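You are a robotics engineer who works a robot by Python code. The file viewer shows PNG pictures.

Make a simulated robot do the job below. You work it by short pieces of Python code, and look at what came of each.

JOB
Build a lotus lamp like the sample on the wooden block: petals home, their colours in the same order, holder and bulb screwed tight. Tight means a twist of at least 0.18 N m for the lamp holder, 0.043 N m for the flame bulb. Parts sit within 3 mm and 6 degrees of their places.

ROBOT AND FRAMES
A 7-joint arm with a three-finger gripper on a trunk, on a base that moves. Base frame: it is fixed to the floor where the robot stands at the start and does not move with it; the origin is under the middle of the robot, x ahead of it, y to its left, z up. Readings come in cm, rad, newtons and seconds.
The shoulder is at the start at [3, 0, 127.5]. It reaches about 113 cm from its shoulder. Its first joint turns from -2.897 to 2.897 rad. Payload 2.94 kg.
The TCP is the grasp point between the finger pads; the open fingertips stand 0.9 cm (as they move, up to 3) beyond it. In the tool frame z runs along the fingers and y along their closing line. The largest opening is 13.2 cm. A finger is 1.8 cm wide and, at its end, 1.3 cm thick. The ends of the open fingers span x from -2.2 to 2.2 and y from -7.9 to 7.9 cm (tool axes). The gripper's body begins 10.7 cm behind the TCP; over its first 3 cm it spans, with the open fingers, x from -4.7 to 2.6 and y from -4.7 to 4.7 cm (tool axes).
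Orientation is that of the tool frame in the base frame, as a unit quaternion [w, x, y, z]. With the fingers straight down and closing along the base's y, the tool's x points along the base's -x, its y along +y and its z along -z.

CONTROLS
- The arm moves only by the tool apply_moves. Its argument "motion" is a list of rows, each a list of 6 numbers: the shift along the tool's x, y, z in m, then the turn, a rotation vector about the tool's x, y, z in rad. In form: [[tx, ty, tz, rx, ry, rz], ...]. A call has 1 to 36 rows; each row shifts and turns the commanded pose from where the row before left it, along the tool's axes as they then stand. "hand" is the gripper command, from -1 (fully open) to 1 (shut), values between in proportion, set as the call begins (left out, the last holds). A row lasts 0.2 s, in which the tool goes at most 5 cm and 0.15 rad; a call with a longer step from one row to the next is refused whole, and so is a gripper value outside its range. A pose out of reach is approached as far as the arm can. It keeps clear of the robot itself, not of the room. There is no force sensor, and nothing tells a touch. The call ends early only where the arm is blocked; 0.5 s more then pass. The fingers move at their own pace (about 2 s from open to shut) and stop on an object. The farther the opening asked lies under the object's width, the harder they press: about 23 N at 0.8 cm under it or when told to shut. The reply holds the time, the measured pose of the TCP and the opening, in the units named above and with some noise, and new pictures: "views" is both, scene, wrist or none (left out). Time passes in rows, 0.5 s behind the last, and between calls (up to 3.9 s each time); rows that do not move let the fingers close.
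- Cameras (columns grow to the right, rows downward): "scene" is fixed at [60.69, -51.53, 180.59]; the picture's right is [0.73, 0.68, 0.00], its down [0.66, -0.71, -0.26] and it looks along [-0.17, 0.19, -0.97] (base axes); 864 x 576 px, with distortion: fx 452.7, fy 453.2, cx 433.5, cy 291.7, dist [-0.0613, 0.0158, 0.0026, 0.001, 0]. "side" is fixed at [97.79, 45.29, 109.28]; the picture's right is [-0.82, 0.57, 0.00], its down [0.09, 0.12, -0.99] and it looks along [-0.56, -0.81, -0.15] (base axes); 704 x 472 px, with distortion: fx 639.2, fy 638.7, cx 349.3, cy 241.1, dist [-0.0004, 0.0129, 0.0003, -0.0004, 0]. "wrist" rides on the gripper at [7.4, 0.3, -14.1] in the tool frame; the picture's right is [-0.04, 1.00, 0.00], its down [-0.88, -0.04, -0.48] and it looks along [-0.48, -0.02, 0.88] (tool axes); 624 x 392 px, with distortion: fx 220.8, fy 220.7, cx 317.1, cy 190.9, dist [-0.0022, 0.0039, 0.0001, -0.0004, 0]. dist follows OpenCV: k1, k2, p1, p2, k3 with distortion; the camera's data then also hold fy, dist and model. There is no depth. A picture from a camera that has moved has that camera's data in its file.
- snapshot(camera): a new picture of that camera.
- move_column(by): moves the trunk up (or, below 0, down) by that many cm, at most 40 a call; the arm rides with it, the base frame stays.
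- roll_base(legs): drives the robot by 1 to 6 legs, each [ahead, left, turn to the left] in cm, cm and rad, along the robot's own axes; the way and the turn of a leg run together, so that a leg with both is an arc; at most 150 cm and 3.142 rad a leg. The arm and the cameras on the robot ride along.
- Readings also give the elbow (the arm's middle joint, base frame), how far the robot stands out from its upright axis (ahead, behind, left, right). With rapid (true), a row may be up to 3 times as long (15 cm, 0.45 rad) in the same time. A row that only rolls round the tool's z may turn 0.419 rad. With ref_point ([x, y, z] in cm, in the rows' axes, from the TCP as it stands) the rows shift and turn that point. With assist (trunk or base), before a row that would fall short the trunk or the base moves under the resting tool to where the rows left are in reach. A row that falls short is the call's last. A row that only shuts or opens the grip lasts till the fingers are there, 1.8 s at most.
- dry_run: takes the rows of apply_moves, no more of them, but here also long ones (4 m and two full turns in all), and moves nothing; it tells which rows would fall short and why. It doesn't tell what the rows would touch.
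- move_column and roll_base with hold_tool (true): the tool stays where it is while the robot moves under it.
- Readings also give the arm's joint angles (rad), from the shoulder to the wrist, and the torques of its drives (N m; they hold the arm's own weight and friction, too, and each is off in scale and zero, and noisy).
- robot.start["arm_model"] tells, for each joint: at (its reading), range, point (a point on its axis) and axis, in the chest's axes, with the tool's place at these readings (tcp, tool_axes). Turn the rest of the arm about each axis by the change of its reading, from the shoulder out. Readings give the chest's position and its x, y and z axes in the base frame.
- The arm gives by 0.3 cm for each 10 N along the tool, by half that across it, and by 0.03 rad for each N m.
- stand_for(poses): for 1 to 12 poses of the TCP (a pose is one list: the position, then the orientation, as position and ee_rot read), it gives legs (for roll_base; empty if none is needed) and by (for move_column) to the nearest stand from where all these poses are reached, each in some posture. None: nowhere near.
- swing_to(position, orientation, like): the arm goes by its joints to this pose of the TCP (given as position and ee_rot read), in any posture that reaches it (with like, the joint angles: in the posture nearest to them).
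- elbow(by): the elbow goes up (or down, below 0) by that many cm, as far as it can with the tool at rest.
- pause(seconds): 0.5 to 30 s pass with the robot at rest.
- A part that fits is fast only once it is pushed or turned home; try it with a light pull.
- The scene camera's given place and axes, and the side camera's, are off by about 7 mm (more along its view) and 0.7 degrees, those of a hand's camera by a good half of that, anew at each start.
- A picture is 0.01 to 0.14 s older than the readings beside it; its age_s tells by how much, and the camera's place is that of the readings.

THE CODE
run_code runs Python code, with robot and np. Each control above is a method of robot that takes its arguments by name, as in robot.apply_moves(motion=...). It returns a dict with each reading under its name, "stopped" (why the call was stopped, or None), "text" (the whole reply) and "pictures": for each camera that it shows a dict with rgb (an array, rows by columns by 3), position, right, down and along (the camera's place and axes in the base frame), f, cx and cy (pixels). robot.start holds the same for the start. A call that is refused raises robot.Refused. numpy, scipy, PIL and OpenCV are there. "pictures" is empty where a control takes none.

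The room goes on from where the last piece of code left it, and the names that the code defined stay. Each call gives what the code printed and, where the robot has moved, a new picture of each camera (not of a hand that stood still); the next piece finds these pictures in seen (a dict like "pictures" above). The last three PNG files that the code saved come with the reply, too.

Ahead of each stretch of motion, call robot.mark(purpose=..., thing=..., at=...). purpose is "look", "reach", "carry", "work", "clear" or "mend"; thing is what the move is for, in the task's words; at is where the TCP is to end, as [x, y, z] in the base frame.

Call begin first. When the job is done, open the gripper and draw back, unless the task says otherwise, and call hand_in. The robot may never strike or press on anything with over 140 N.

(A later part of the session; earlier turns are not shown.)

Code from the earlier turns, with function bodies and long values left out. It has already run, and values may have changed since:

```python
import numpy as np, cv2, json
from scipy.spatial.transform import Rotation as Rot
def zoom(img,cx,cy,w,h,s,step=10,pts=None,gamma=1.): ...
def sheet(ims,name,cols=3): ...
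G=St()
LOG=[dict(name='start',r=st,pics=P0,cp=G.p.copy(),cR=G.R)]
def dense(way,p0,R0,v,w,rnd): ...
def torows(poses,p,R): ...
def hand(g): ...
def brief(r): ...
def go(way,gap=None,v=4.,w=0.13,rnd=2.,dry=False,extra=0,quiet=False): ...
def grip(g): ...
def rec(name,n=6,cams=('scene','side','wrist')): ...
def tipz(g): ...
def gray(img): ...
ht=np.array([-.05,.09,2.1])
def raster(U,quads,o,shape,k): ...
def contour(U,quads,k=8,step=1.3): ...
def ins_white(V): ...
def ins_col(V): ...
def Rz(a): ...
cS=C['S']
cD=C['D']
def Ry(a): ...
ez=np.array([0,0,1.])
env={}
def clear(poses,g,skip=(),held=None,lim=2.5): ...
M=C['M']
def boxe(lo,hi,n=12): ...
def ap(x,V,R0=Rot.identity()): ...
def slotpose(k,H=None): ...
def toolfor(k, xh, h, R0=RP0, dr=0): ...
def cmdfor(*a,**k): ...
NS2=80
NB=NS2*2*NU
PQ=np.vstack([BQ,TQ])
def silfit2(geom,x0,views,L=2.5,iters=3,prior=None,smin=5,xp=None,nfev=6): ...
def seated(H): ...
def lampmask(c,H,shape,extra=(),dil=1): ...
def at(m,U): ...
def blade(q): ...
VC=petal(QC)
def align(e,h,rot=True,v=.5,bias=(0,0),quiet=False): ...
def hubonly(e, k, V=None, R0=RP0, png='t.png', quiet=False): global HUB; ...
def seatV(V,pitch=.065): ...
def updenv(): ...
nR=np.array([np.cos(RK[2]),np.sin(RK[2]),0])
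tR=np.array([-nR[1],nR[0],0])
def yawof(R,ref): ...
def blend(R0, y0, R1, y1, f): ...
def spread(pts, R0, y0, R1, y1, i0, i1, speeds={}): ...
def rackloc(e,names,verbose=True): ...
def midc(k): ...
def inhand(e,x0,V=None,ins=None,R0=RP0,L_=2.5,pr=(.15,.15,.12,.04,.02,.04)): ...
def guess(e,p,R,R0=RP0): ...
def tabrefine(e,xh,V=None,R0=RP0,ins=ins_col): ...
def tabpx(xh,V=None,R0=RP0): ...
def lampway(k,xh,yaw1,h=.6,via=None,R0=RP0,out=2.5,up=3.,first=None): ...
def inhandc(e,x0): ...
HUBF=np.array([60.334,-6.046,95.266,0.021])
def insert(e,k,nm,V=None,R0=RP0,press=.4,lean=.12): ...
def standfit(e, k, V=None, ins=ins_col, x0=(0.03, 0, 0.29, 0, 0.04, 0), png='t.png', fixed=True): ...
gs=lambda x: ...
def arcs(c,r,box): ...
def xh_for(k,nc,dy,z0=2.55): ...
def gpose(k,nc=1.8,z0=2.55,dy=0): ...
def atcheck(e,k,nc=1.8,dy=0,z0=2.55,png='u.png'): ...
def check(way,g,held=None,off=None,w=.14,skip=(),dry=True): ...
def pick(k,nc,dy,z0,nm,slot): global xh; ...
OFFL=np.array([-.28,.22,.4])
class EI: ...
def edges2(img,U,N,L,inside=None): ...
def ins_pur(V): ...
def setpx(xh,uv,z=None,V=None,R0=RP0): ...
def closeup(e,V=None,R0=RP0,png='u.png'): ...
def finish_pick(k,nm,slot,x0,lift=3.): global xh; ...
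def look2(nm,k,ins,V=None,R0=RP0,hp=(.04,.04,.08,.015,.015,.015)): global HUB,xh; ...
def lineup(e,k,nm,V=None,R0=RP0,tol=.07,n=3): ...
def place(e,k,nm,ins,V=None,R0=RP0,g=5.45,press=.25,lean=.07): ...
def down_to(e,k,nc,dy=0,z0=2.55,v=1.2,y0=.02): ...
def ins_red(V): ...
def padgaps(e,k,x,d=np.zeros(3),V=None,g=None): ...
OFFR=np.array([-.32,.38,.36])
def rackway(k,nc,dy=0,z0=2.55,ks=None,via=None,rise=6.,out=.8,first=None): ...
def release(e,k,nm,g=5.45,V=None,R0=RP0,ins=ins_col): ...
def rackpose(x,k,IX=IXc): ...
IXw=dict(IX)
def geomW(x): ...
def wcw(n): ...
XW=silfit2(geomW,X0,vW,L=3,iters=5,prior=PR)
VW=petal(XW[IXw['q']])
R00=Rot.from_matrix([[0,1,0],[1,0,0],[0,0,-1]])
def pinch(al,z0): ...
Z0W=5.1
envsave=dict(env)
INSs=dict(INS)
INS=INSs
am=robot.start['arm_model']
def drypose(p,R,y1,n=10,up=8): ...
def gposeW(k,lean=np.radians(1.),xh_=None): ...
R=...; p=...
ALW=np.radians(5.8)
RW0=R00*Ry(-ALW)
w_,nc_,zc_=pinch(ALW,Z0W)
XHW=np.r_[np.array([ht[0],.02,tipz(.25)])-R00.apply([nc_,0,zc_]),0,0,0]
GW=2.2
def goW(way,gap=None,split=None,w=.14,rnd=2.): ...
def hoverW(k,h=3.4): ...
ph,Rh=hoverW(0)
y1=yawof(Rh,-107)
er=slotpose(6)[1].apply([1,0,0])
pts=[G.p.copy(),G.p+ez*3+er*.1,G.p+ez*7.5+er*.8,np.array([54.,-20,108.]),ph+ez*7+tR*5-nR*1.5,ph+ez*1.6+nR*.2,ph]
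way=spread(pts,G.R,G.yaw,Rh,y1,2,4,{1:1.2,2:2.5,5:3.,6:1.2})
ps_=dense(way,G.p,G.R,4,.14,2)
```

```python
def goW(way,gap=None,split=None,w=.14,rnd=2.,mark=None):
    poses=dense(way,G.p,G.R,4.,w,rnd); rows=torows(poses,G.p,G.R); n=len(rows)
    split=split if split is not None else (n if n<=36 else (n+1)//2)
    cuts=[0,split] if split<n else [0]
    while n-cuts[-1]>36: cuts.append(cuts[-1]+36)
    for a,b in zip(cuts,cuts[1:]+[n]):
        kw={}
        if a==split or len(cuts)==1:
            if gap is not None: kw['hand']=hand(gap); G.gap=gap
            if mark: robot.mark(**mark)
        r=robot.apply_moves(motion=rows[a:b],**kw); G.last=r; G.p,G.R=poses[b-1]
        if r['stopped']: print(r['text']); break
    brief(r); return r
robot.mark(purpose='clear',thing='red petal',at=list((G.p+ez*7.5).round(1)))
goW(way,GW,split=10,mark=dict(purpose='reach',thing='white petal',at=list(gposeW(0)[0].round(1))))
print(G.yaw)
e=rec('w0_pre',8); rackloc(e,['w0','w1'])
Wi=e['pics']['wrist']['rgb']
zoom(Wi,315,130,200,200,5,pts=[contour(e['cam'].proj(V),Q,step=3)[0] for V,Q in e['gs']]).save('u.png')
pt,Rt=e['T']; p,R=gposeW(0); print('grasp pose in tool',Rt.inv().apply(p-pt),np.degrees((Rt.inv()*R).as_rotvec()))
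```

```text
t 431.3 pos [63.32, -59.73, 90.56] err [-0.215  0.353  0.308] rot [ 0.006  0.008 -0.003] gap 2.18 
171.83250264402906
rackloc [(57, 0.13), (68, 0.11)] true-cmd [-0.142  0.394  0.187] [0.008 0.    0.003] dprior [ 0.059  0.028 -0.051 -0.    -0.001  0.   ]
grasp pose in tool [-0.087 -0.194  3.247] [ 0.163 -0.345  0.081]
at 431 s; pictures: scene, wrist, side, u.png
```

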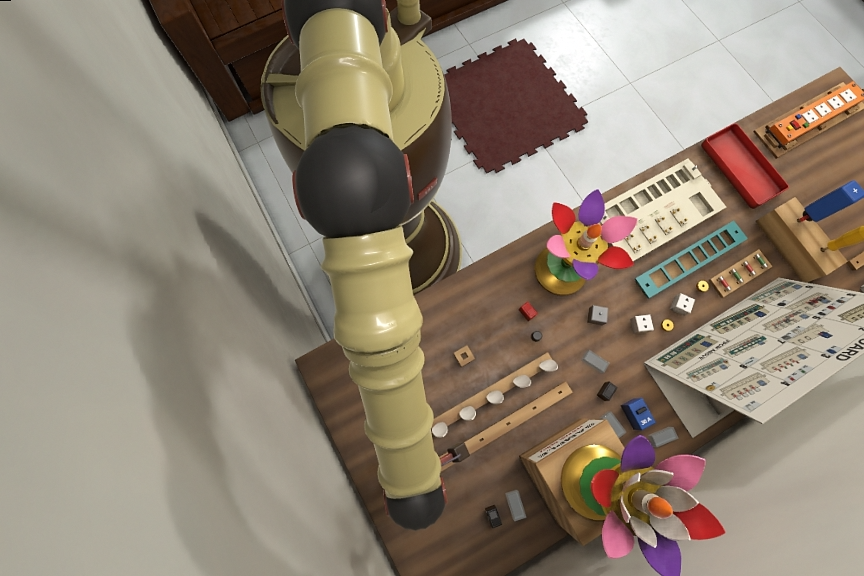

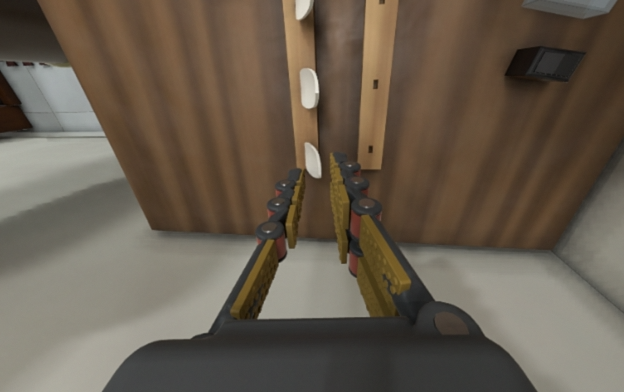

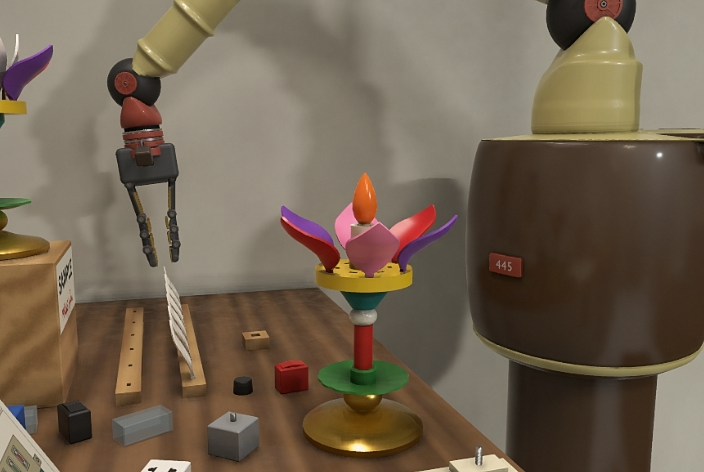

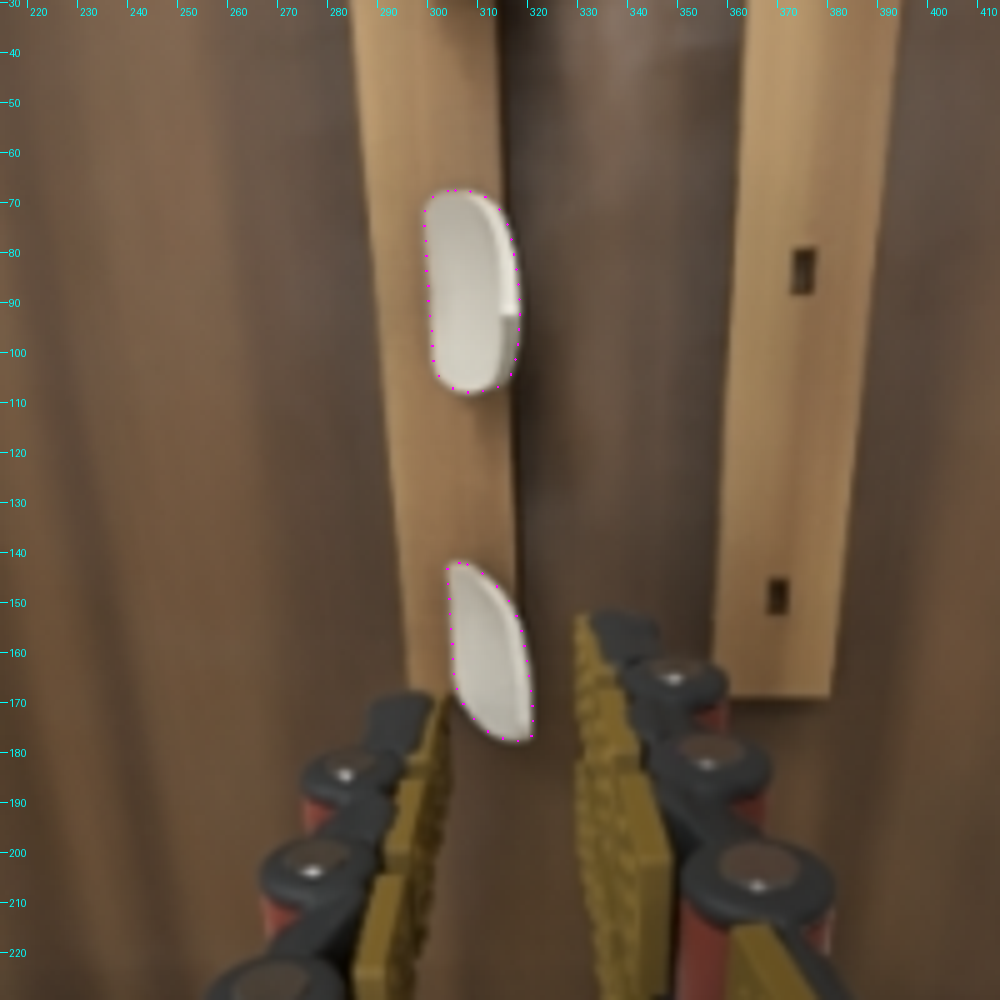

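```python
G.yaw=-107.8
def allfit(e,ks,Vs,insf):
    # seated petals from the fixed cameras, hand away
    out={}
    for k in ks:
        V=Vs[k]; ps,Rs=slotpose(k,HUBF); vs=[]; st=dict(zip(INS,seated(HUBF)))
        for c_,n in((cD,'side'),(cS,'scene')):
            img=e['pics'][n]['rgb']; m=np.zeros(img.shape[:2],np.uint8); own=c_.proj(st[k][0]); d0=np.linalg.norm(st[k][0].mean(0)-c_.C)
            for j,t in st.items():
                if j!=k and (np.linalg.norm(t[0].mean(0)-c_.C)<d0+.5 or (j-k)%2==0): m|=cv2.dilate(raster(c_.proj(t[0]),PQ,np.zeros(2),img.shape[:2],1),np.ones((3,3),np.uint8))
            if (ps-HUBF[:3])[:2]@(c_.C-HUBF[:3])[:2]<0: m|=lampmask(c_,HUBF,img.shape)
            vs.append((c_,img,0,insf[k],(lambda m:lambda Cn,idx:(idx<NB)&(at(m,Cn)==0))(m)))
        x=silfit2(lambda x:[(ps+Rs.apply(ap(x,V)),PQ)],np.array([.03,0,.29,0,.06,0]),vs,L=2.5,iters=4,prior=np.array([.02,.04,.3,.03,.05,.03])); out[k]=x
        print(k,'root',x[:3].round(2),'ang',np.degrees(x[3:]).round(1),[(len(r),float(np.median(abs(r)).round(2)) if len(r) else 0) for r in silfit2.res],'sd z %.2f'%silfit2.sd[2])
    return out
VS={k:(VC if k%2==0 else VW) for k in range(12)}; INF={0:ins_red,6:ins_red,2:ins_col,8:ins_col,4:ins_pur,10:ins_pur}; INF.update({k:ins_white for k in range(1,12,2)})
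HUB=HUBF.copy(); ST=allfit(e,[0,2,4,6,8,10],VS,INF)
def downW(e,k,dz=.1,gain=.75):
    pt,Rt=e['T']; p,R=gposeW(k); tip=np.array([0,0,2.6]); d=Rt.inv().apply(p+R.apply(tip)-pt-Rt.apply(tip)); print('to grasp (tool)',d.round(2)); d[:2]*=gain; d[2]+=dz
    return go([(G.p+Rt.apply(d*[1,1,.3]),None,.9),(G.p+Rt.apply(d),None,1.2)],rnd=1.)
def atW(e,k,names=None,png='u.png'):
    rackloc(e,names or ['w%d'%k,'w%d'%(k+1)]); pt,Rt=e['T']; p,R=gposeW(k); tip=np.array([0,0,2.6]); d=Rt.inv().apply(p+R.apply(tip)-pt-Rt.apply(tip))
    print('grasp offset (tool)',d.round(3),'ang',np.degrees((Rt.inv()*R).as_rotvec()).round(1))
    if png: zoom(e['pics']['wrist']['rgb'],315,140,160,160,5,pts=[contour(e['cam'].proj(V),Q,step=3)[0] for V,Q in e['gs']]).save(png)
    return d
downW(e,0)
e=rec('w0_at',8); d=atW(e,0)
```

```text
0 root [ 0.01 -0.    0.15] ang [0.6 3.8 1.3] [(58, 0.31), (62, 0.13)] sd z 0.01
2 root [0.01 0.   0.3 ] ang [-1.7  2.7 -1.6] [(31, 0.11), (62, 0.13)] sd z 0.01
4 root [ 0.08 -0.11  0.06] ang [-5.5  2.8 -4.6] [(72, 0.41), (59, 0.16)] sd z 0.01
6 root [0.04 0.1  0.32] ang [-0.1  3.7 -0.8] [(44, 0.16), (59, 0.24)] sd z 0.02
8 root [ 0.01 -0.03  0.31] ang [1.4 3.5 1.7] [(36, 0.14), (50, 0.24)] sd z 0.02
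10 root [ 0.04 -0.03  0.27] ang [-0.8  3.   0.2] [(55, 0.1), (52, 0.13)] sd z 0.02
to grasp (tool) [-0.1  -0.2   3.25]
t 432.6 pos [62.83, -59.74, 87.32] err [-0.177  0.234  0.375] rot [ 0.006  0.008 -0.003] gap 2.18 
rackloc [(56, 0.04), (85, 0.12)] true-cmd [-0.116  0.419  0.313] [0.01  0.002 0.003] dprior [ 0.07   0.2   -0.022  0.    -0.    -0.   ]
grasp offset (tool) [-0.061 -0.047  0.027] ang [ 0.  -0.4  0.1]
at 433 s; pictures: scene, wrist, side, u.png
```

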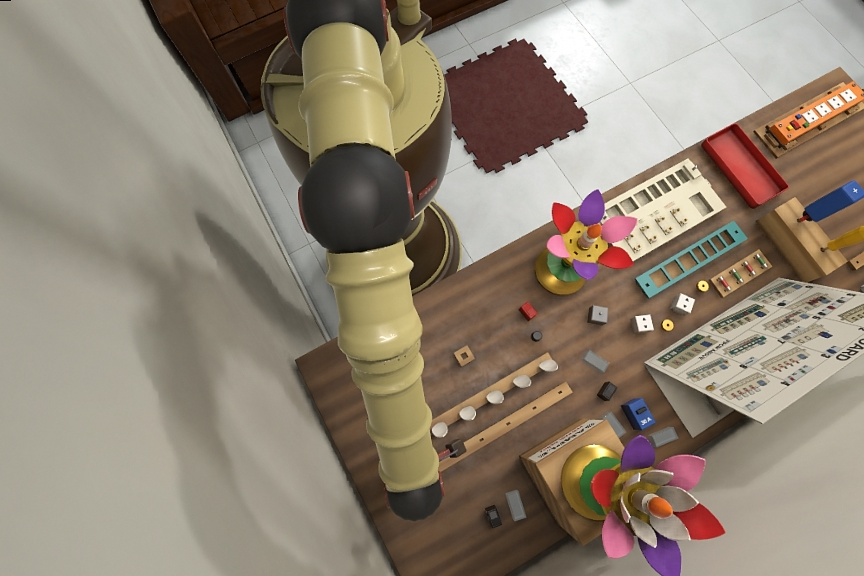

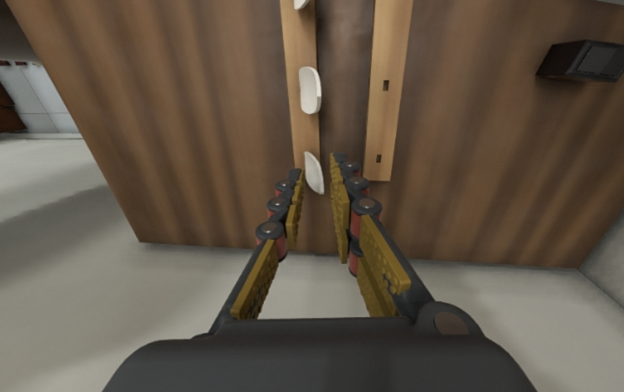

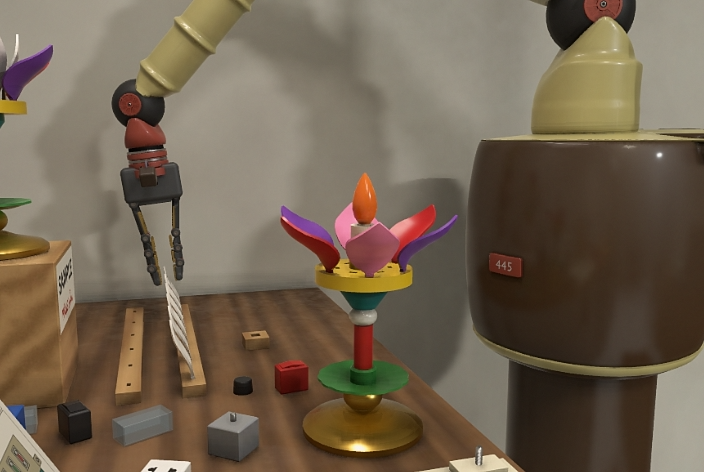

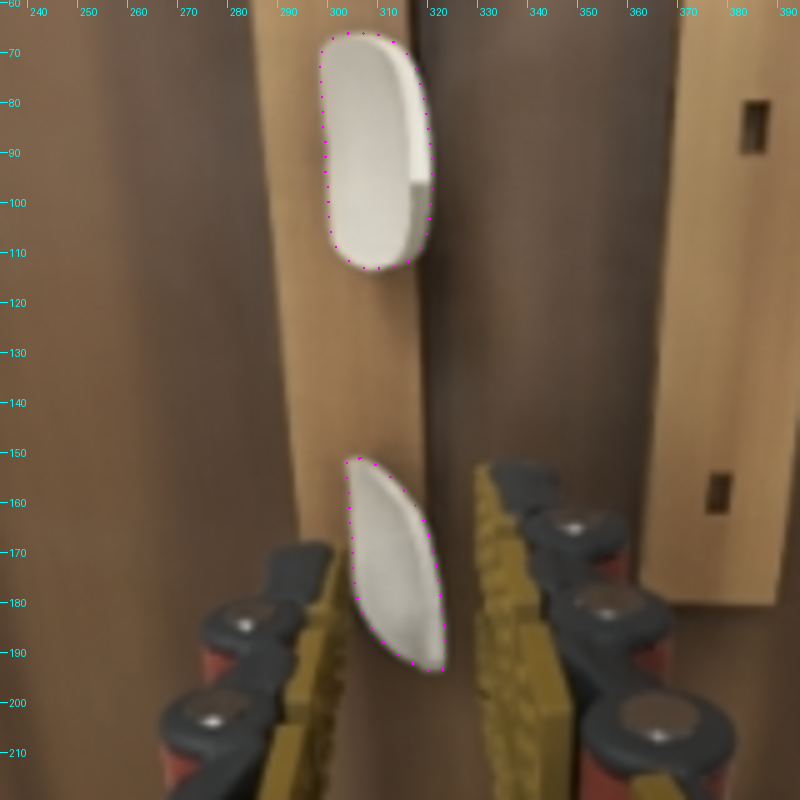

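```python
e0=e
x0=guess(e,*rackpose(XW,0,IXw),R0=RW0); print('before closing',x0.round(3),np.degrees(x0[3:]).round(1))
grip(0.)
e=rec('w0_shut',8); print(G.last['finger_gap'],G.last['joint torques'],e0['r']['joint torques'])
rackloc(e,['w1','w2'])
xg=XHW+np.r_[-.06,0,0.03,0,0,0]
xh=inhand(e,xg,VW,ins_white,RW0,L_=2.5,pr=(.1,.1,.08,.02,.05,.05))
pt,Rt=e['T']; pp,Rp=rackpose(XW,0,IXw); Rk=Rz(Rp.as_euler('ZYX')[0])
print('tab mid vs rack',Rk.inv().apply(pt+Rt.apply(ap(xh,np.array([0,0,-.85]),RW0))-pp-Rp.apply([0,0,-.85])),'ang',np.degrees((Rk.inv()*Rt*RW0*Rot.from_rotvec(xh[3:])).as_rotvec()))
ims=[]
for c_,n,wd in[(cD,'side',220),(cS,'scene',130)]:
    u=c_.proj(HUBF[:3]+ez*3); ps=[]
    for k in ST:
        p_,R_=slotpose(k,HUBF); ps.append(contour(c_.proj(p_+R_.apply(ap(np.array([.035,0,.29,0,.06,0]),VC))),PQ,step=3)[0])
    ims.append(zoom(LOG[-3]['pics'][n]['rgb'],u[0],u[1],wd,int(wd*.8),980/wd,pts=ps))
sheet(ims,'a.png',2)
```

```text
before closing [-0.144 -1.214  7.868 -0.009  0.051 -0.001] [-0.5  2.9 -0.1]
t 433.8 pos [62.85, -59.74, 87.29] err [-0.157  0.234  0.345] rot [-0.002  0.005 -0.003] gap 0.39 
0.39 [-0.38, -35.24, -23.84, -10.38, -0.31, 0.46, 0.27] [-0.8, -34.77, -23.02, -10.27, -0.22, 0.38, 0.32]
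rackloc [(85, 0.11), (15, 0.23)] true-cmd [-0.091  0.414  0.277] [ 0.004 -0.004  0.002] dprior [ 0.07   0.138  0.002 -0.     0.    -0.   ]
in hand [-0.13  -1.289  7.882] [-0.6  0.9 -0.3] 55 0.12
tab mid vs rack [ 0.041 -0.014 -0.058] ang [-0.435  1.437 -0.247]
at 434 s; pictures: scene, wrist, side, v.png, a.png
```

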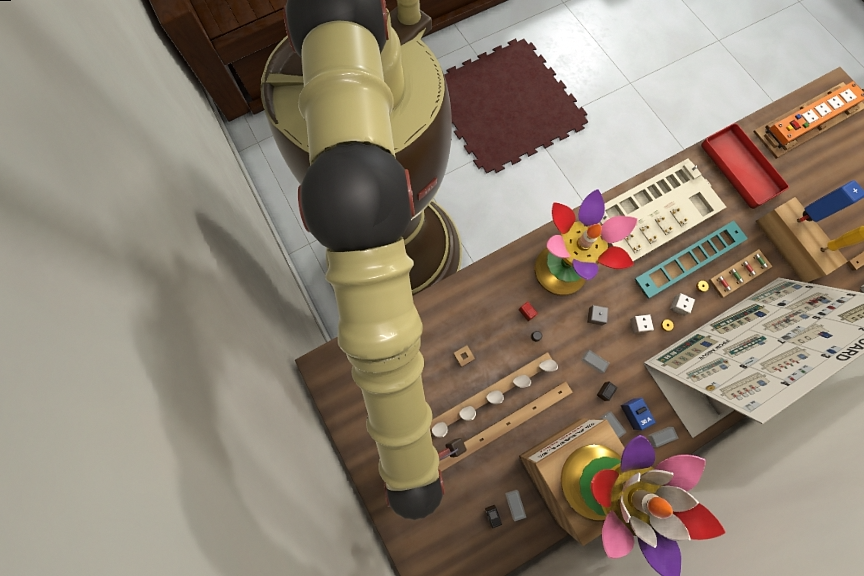

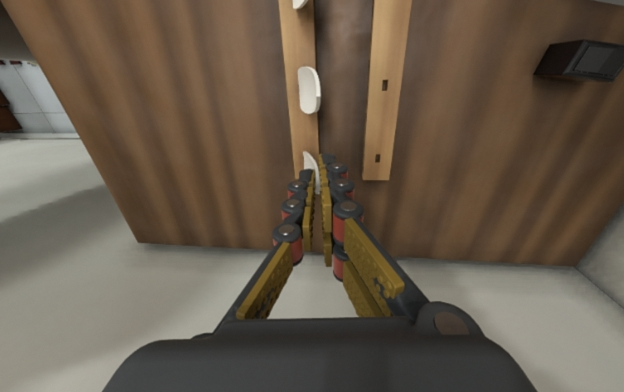

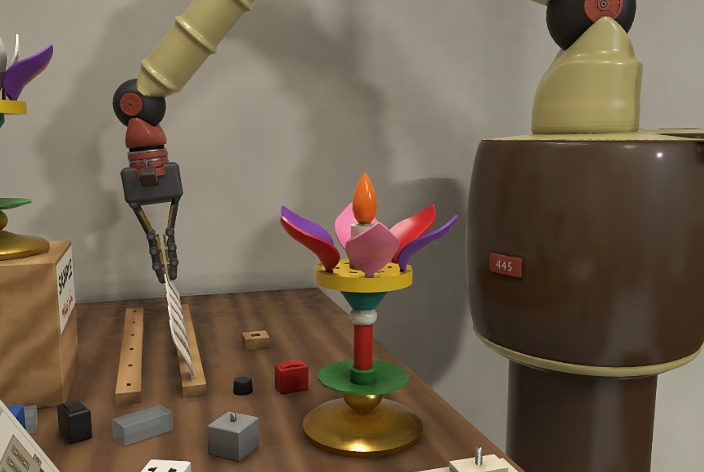

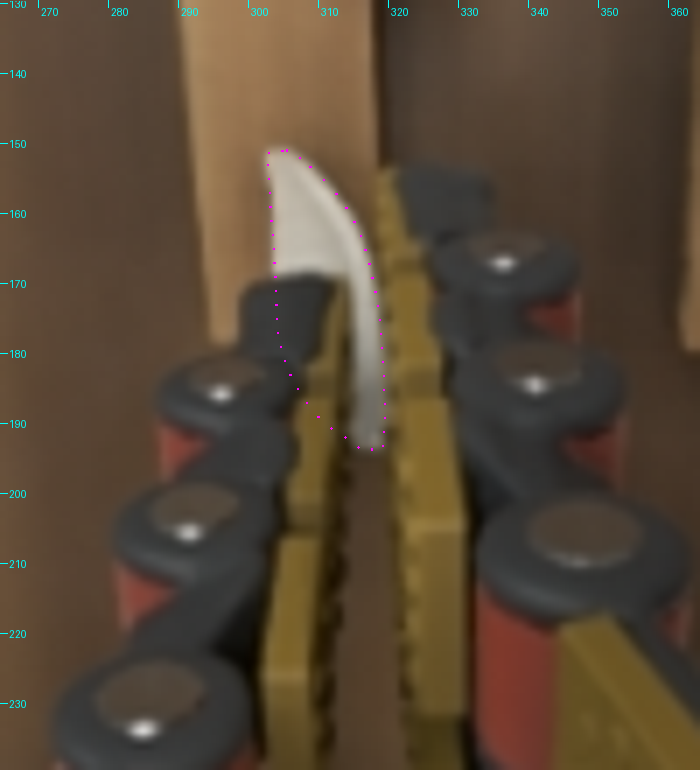

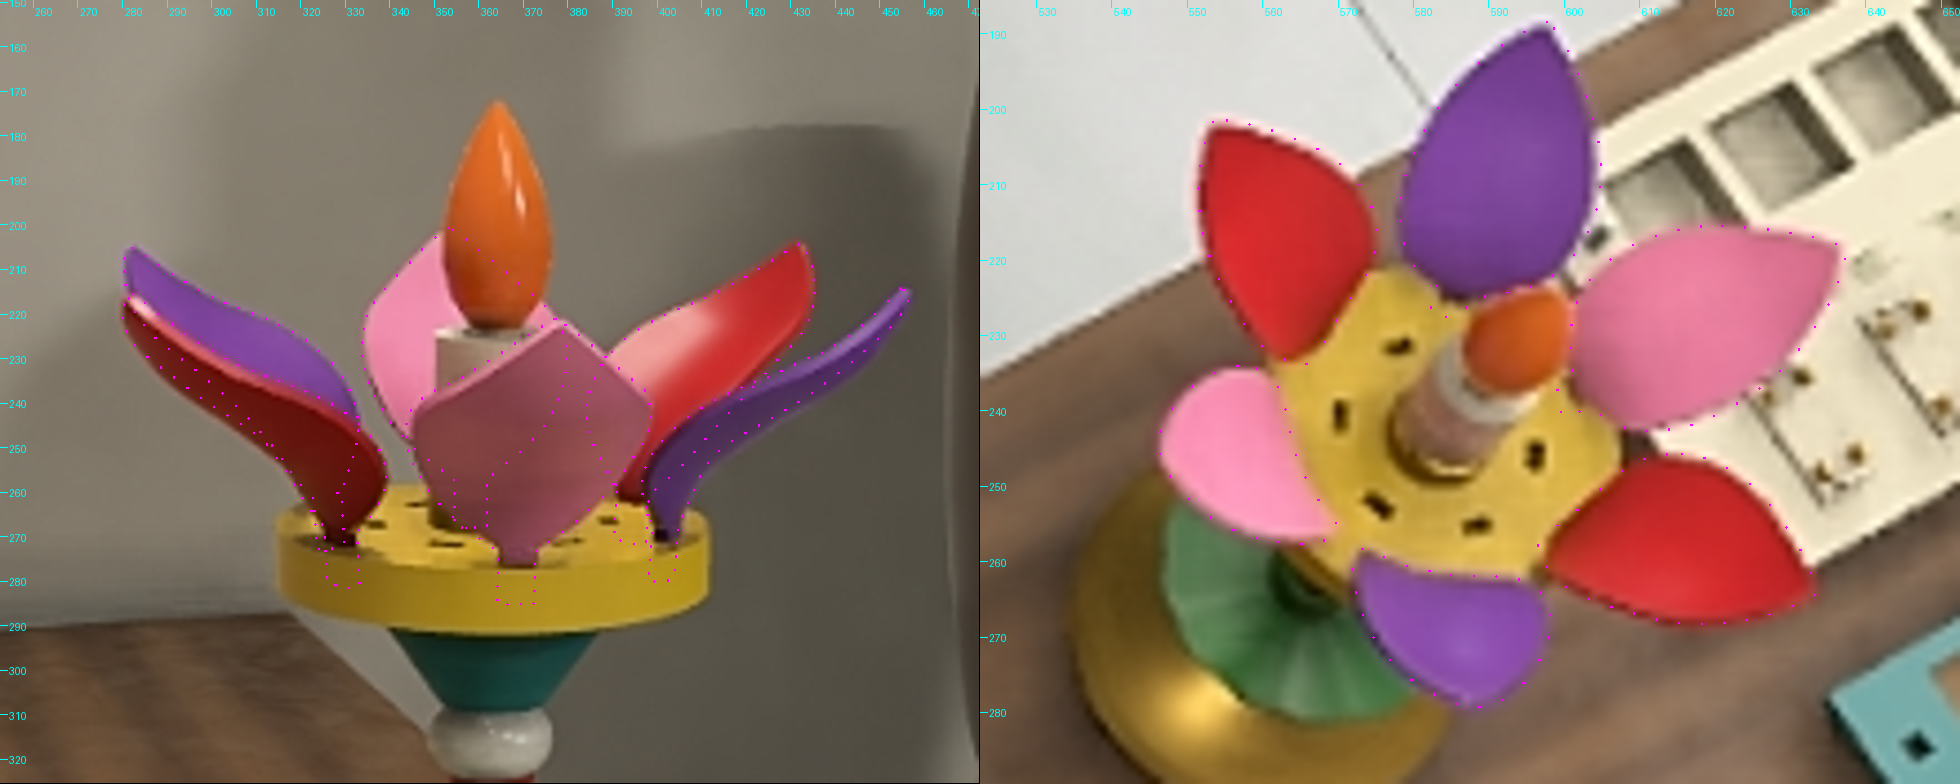

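```python
xs=xh.copy()
robot.mark(purpose='carry',thing='white petal',at=list(toolfor(3,xh,.29,RW0)[0].round(1)))
go([(G.p+ez*1.1,None,.7),(G.p+ez*3,None,1.8)],rnd=1.)
e=rec('w0_up',10); env.pop('w0'); rackloc(e,['w1','w2'])
xh=inhand(e,xs,VW,ins_white,RW0,L_=2.,pr=(.08,.1,.05,.01,.04,.03)); print(silfit2.sd.round(3))
pt,Rt=e['T']; Vw=pt+Rt.apply(ap(xh,VW,RW0)); u=cD.proj(Vw.mean(0))
zoom(e['pics']['side']['rgb'],u[0],u[1]+10,70,90,10,pts=[contour(cD.proj(Vw),PQ,step=2)[0]]).save('u.png')
```

```text
t 435.0 pos [62.76, -59.77, 90.38] err [-0.247  0.204  0.435] rot [-0.002  0.005 -0.003] gap 0.39 
rackloc [(70, 0.08), (24, 0.19)] true-cmd [-0.128  0.443  0.238] [ 0.004 -0.004  0.004] dprior [ 0.134  0.173 -0.07  -0.    -0.001 -0.   ]
in hand [-0.098 -1.249  7.898] [-0.4  0.2 -1.5] 55 0.14
[0.023 0.009 0.048 0.005 0.002 0.008]
at 435 s; pictures: scene, wrist, side, v.png, u.png
```

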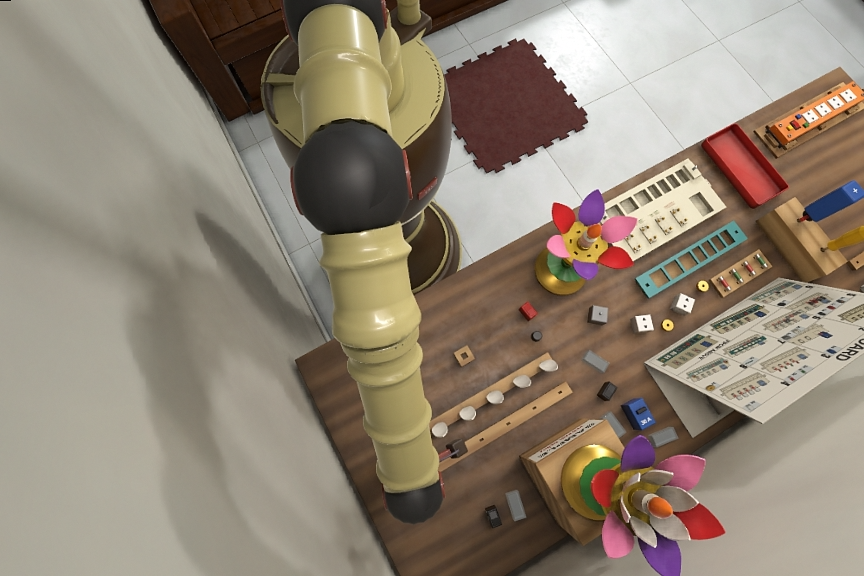

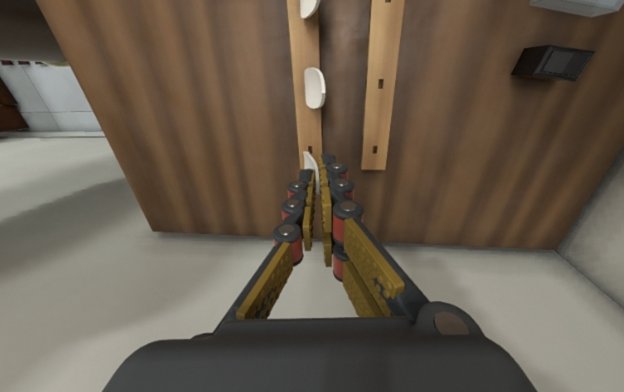

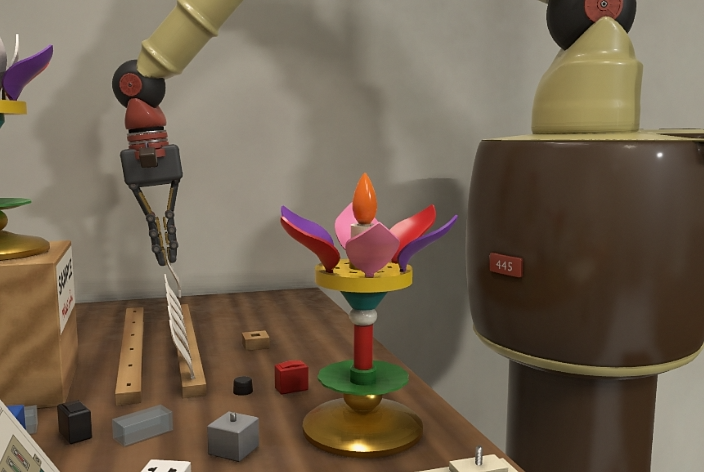

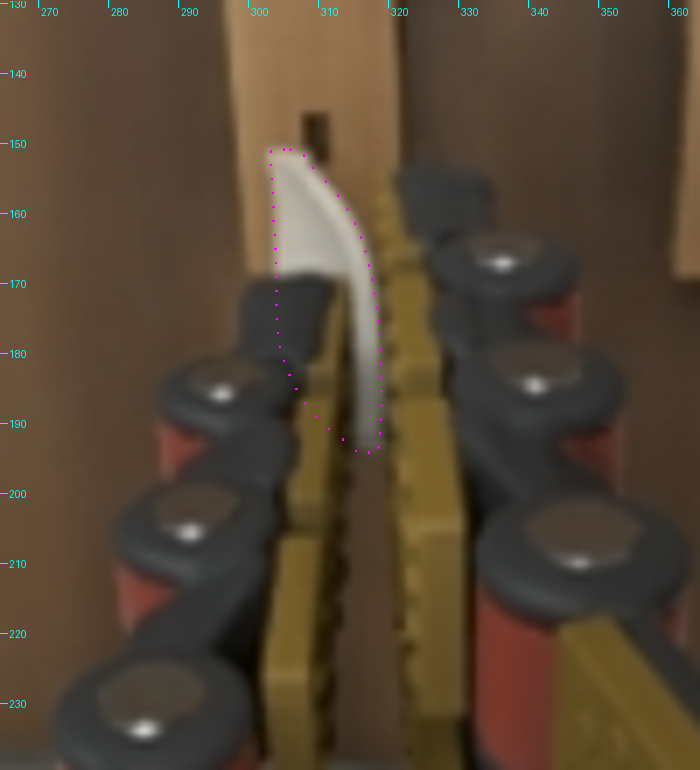

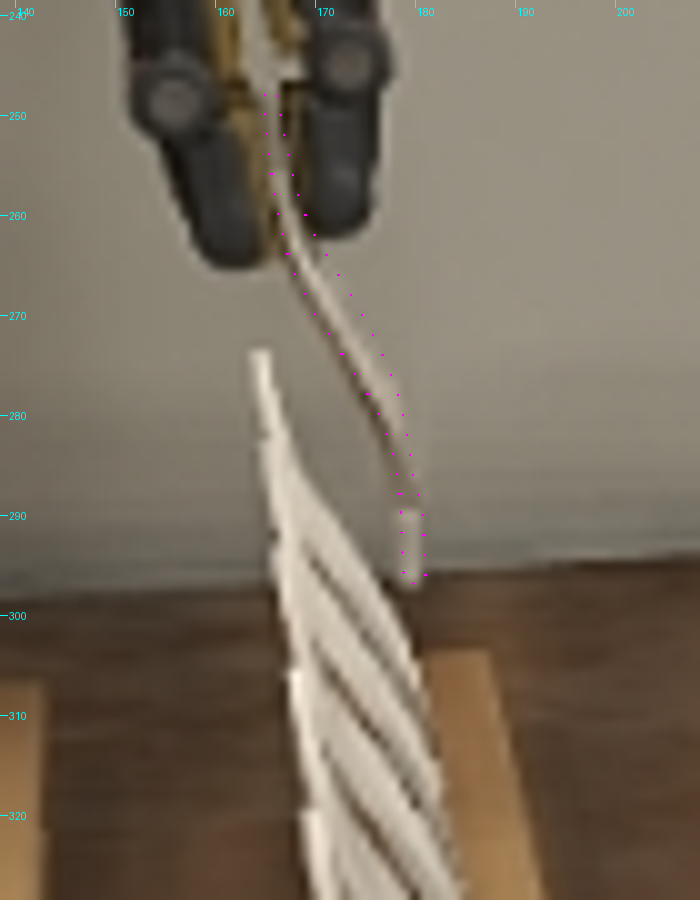

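```python
eu=e; es=LOG[-2]
def inhandW(e,x0,pr=(.08,.1,.05,.008,.03,.012),png='v.png',L_=2.,extra=None):
    Wi=e['pics']['wrist']['rgb']
    keep=lambda Cn,idx:((Cn[:,1]<166.5)&(Cn[:,0]<315.5))|(Cn[:,1]>192.6)&(np.abs(Cn[:,0]-317.2)<1.2)
    x=silfit2(lambda x:[(ap(x,VW,RW0),PQ)],np.array(x0,float),[(M,Wi,0,None,keep)],L=L_,iters=4,prior=np.array(pr))
    r=silfit2.res[0]; print('in hand',x[:3].round(3),np.degrees(x[3:]).round(1),len(r),np.median(abs(r)).round(2),'tab tip',ap(x,np.array([0,0,-1.18]),RW0).round(3))
    if png: zoom(Wi,312,172,56,56,14,pts=[contour(M.proj(ap(x,VW,RW0)),PQ,step=1.5)[0],(silfit2.tg[0][4],(0,255,255))]).save(png)
    return x
xg=np.r_[-.12,-1.27,7.88,-.009,.012,0]
xa=inhandW(es,xg,png=None); xb=inhandW(eu,xg)
a=gray(es['pics']['wrist']['rgb']); b=gray(eu['pics']['wrist']['rgb'])
for v in (155,160,165): print(v,a[v,300:306].round(0),b[v,300:306].round(0))
# emptied slot
pp,Rp=rackpose(XW,0,IXw); Rk=Rz(Rp.as_euler('ZYX')[0]); c=eu['cam']; s0=pp+Rp.apply([0,0,-.49]); sq=s0+Rk.apply(boxe([-.23,-.43,0],[.23,.43,0],5))
print('slot px',c.proj(s0)); print(b[143:155,305:315].round(0))
zoom(eu['pics']['wrist']['rgb'],310,150,30,30,26,pts=[(c.proj(sq),(0,255,0))]).save('u.png')
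```

```text
in hand [-0.116 -1.275  7.882] [-0.6  0.6  0.1] 27 0.1 tab tip [-0.128 -1.168  9.057]
in hand [-0.08  -1.238  7.881] [-0.3  0.1 -0.2] 28 0.09 tab tip [-0.085 -1.122  9.056]
155 [100. 100. 111. 142. 171. 178.] [116. 115. 115. 130. 159. 167.]
160 [ 98.  97.  98. 116. 161. 179.] [110. 115. 112. 119. 147. 169.]
165 [ 98.  97. 100. 119. 163. 182.] [103. 113. 112. 120. 149. 173.]
slot px [309.488 149.2  ]
[[111. 111. 110. 108. 108. 108. 108. 109. 109. 107.]
 [110. 111. 110. 108. 107. 107. 107. 108. 108. 106.]
 [109. 110. 109. 100.  96.  96.  98. 104. 106. 105.]
 [109. 109. 102.  76.  62.  65.  76.  95. 104. 104.]
 [108. 109. 100.  63.  42.  47.  62.  90. 102. 103.]
 [108. 109. 100.  63.  40.  44.  60.  88. 101. 103.]
 [108. 108. 100.  66.  41.  43.  58.  85. 100. 102.]
 [118. 116. 105.  74.  47.  42.  55.  82.  99. 102.]
 [148. 143. 130. 104.  68.  45.  51.  80.  97. 100.]
 [171. 170. 166. 145.  97.  56.  54.  79.  94.  97.]
 [171. 174. 176. 163. 122.  82.  72.  84.  94.  95.]
 [167. 169. 173. 173. 155. 122.  96.  91.  93.  94.]]
at 435 s; pictures: v.png, u.png
```

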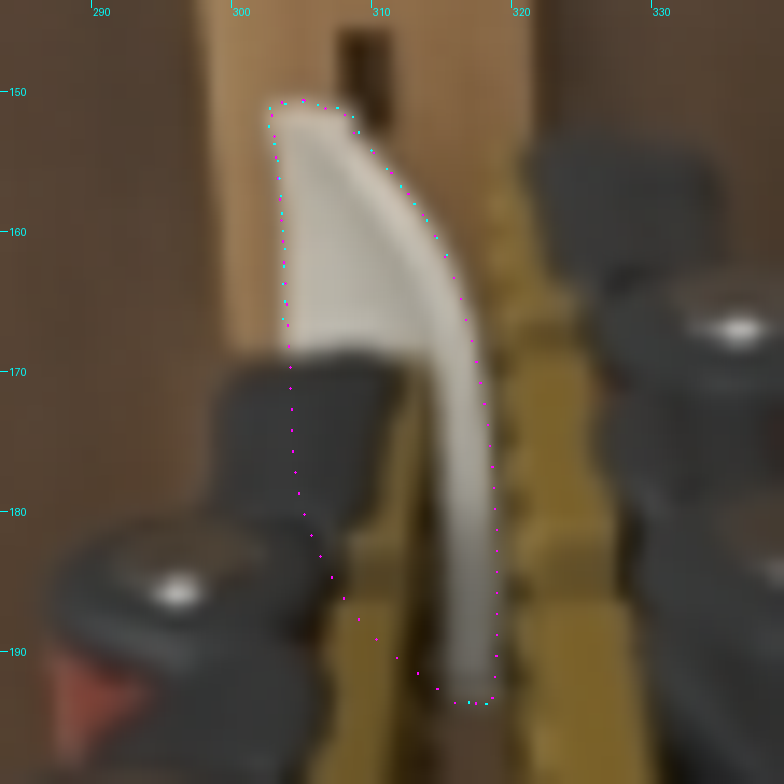

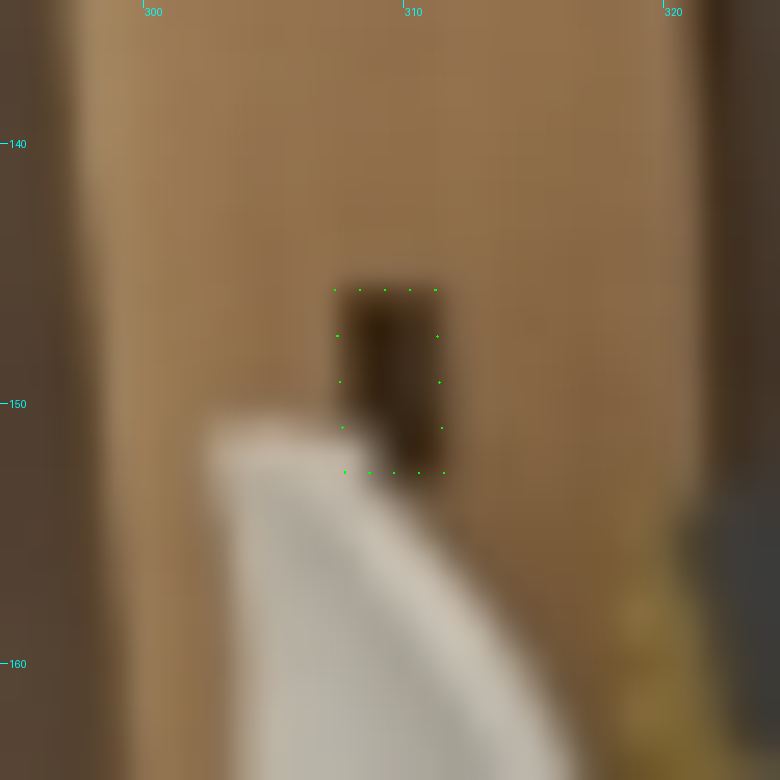

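```python
xh=xb.copy(); TLW=-VW[NB:,2].min()+.09; HUB=HUBF.copy(); updenv()
def lampwayW(k,yaw1,via,h=1.6,up=5.5,out=.8,first=None,i0=1):
    pH,RH=cmdfor(k,xh,TLW+h,R0=RW0); er=slotpose(k)[1].apply([1,0,0]); y1=yawof(RH,yaw1)
    pts=[G.p.copy()]+(first or [G.p-nR*2+ez*7])+[np.array(v,float) for v in via]+[pH+er*out+ez*up,pH+ez*1.0,pH]; n=len(pts)
    return spread(pts,G.R,G.yaw,RH,y1,i0,n-3,{1:3.,n-2:2.2,n-1:1.}),y1
way,y1=lampwayW(3,0,[[56,-22,111],[56,-6,113]])
held=ap(xh,VW[::3],RW0)
ps_=dense(way,G.p,G.R,4,.14,2); clear([(p+OFFL,R) for p,R in ps_],.3,held=held); print(len(ps_),y1)
```

```text
clear: lamp/held 1.13@21, s4/held 1.64@21, s2/held 1.69@21, lamp/single 2.01@21
22 1.4047781824142627
at 435 s; pictures: none, as the robot has not moved
```

```python
goW(way); G.yaw=y1
e=rec('w0_hover',10)
xh=inhandW(e,xh,png='v.png')
hubonly(e,3,VW,RW0,png='t.png'); print(len(e['ms']),e['T'][0]-e['cp'])
```

```text
t 440.4 pos [60.31, -1.49, 105.99] err [-0.152  0.081  0.53 ] rot [-0.005  0.001 -0.003] gap 0.39 
in hand [-0.016 -1.24   7.881] [-0.1 -0.3 -0.6] 22 0.16 tab tip [-0.018 -1.114  9.055]
w0_hover n 36 hub [60.344 -6.045 95.294  0.023] TIP [-0.065  0.074  1.499] ang [ 0.4 -0.8 -0.3] lag 0.31 tq [-1.04, -23.69, -20.75] [-0.45, 0.37]
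55 [-0.253  0.083  0.341]
at 440 s; pictures: scene, wrist, side, v.png, t.png
```

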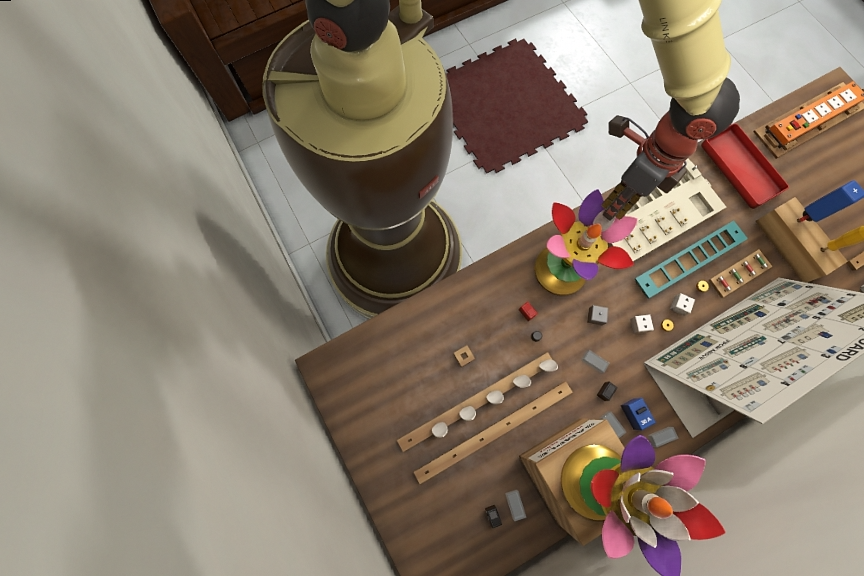

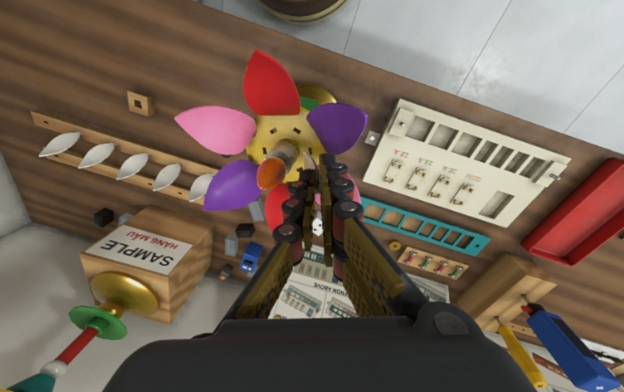

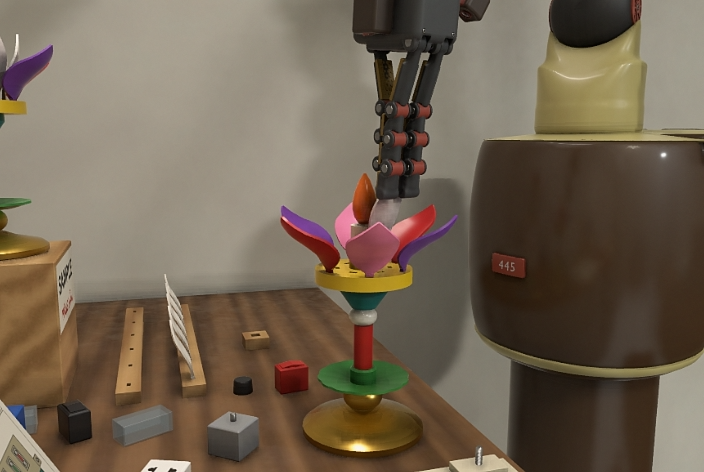

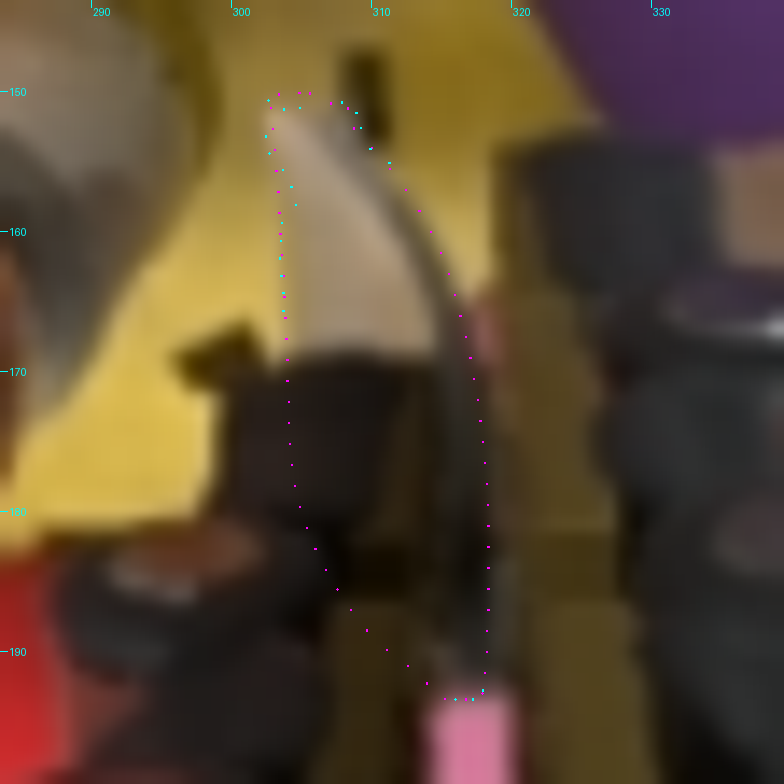

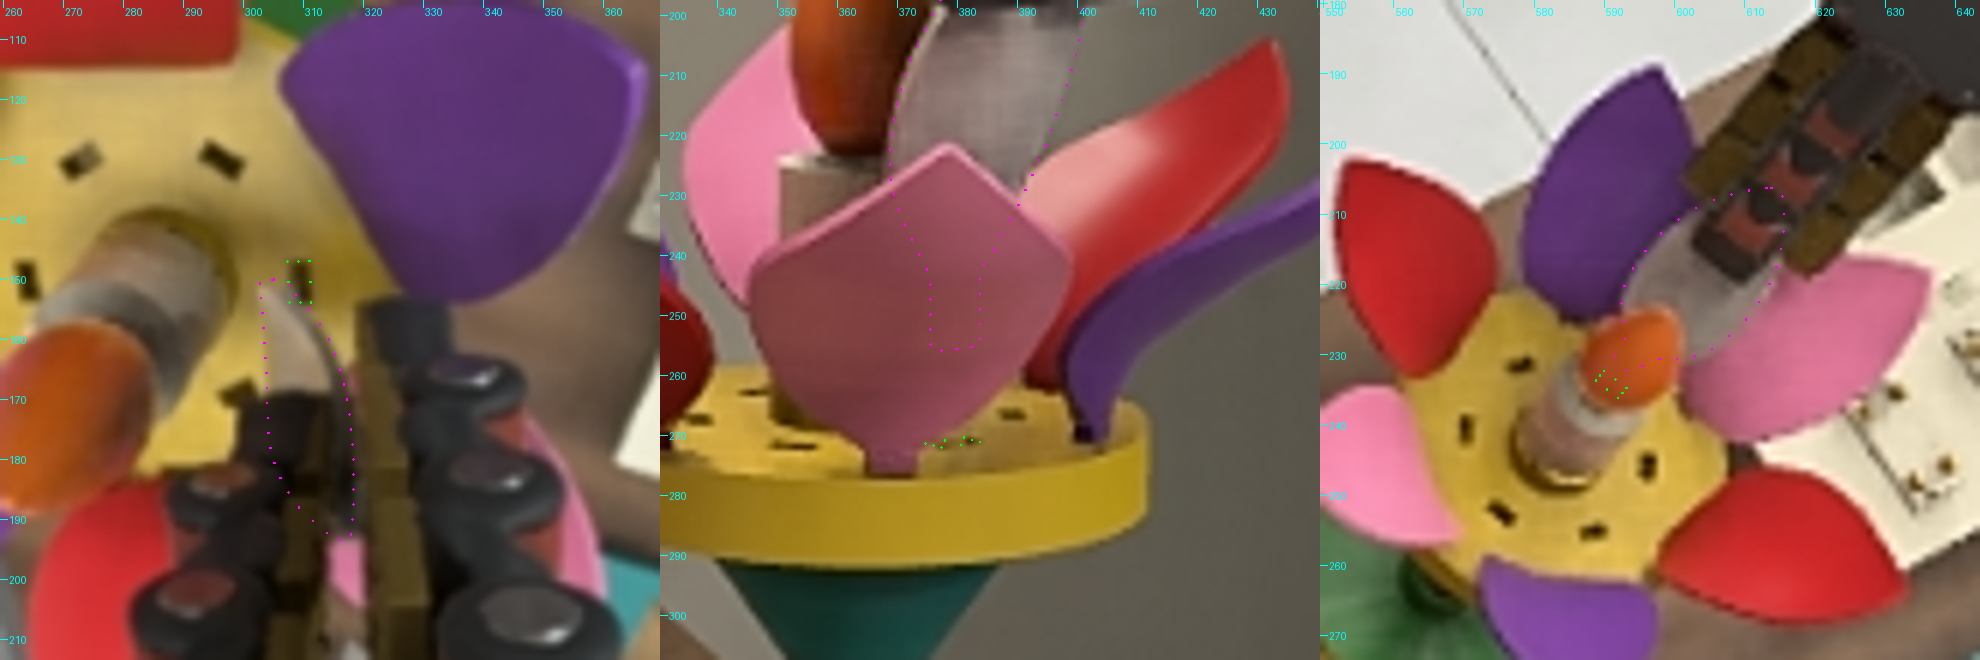

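```python
b=e['pics']['wrist']['rgb'][...,2].astype(float); print(b[147:155,302:308].round(0)); print(eu['pics']['wrist']['rgb'][147:155,302:308,2].round(0))
xh=xb.copy(); xh[0]-=.015; HUB=HUBF.copy()
hubonly(e,3,VW,RW0,png=None)
align(e,.2,rot=False,v=.8,bias=e['tip2'][:2]*.3,quiet=True)
e=hubonly(rec('w0_near',8),3,VW,RW0,png=None); closeup(e,VW,RW0)
```

```text
[[ 51.  52.  51.  52.  53.  51.]
 [ 54.  54.  53.  54.  56.  55.]
 [ 56.  56.  55.  56.  59.  59.]
 [ 59.  63.  64.  63.  66.  65.]
 [ 67.  84.  86.  82.  82.  79.]
 [ 75. 114. 118. 106.  95.  86.]
 [ 74. 112. 128. 125. 110.  96.]
 [ 70. 102. 121. 129. 123. 106.]]
[[ 81  78  75  73  76  77]
 [ 80  78  75  73  77  78]
 [ 80  77  75  73  76  78]
 [ 81  84  84  84  83  80]
 [ 87 111 123 130 120 108]
 [ 92 132 153 161 160 159]
 [ 89 126 151 157 162 168]
 [ 85 114 149 155 156 163]]
w0_hover n 36 hub [60.345 -6.045 95.289  0.023] TIP [-0.073 -0.008  1.504] ang [ 0.2 -0.4  0. ] lag 0.32 tq [-1.04, -23.69, -20.75] [-0.45, 0.37]
w0_near n 34 hub [60.32  -6.029 95.255  0.021] TIP [-0.1   -0.07   0.342] ang [ 0.1 -0.3  0.1] lag 0.46 tq [-0.53, -24.57, -20.27] [-0.34, 0.32]
at 441 s; pictures: scene, wrist, side, u.png
```

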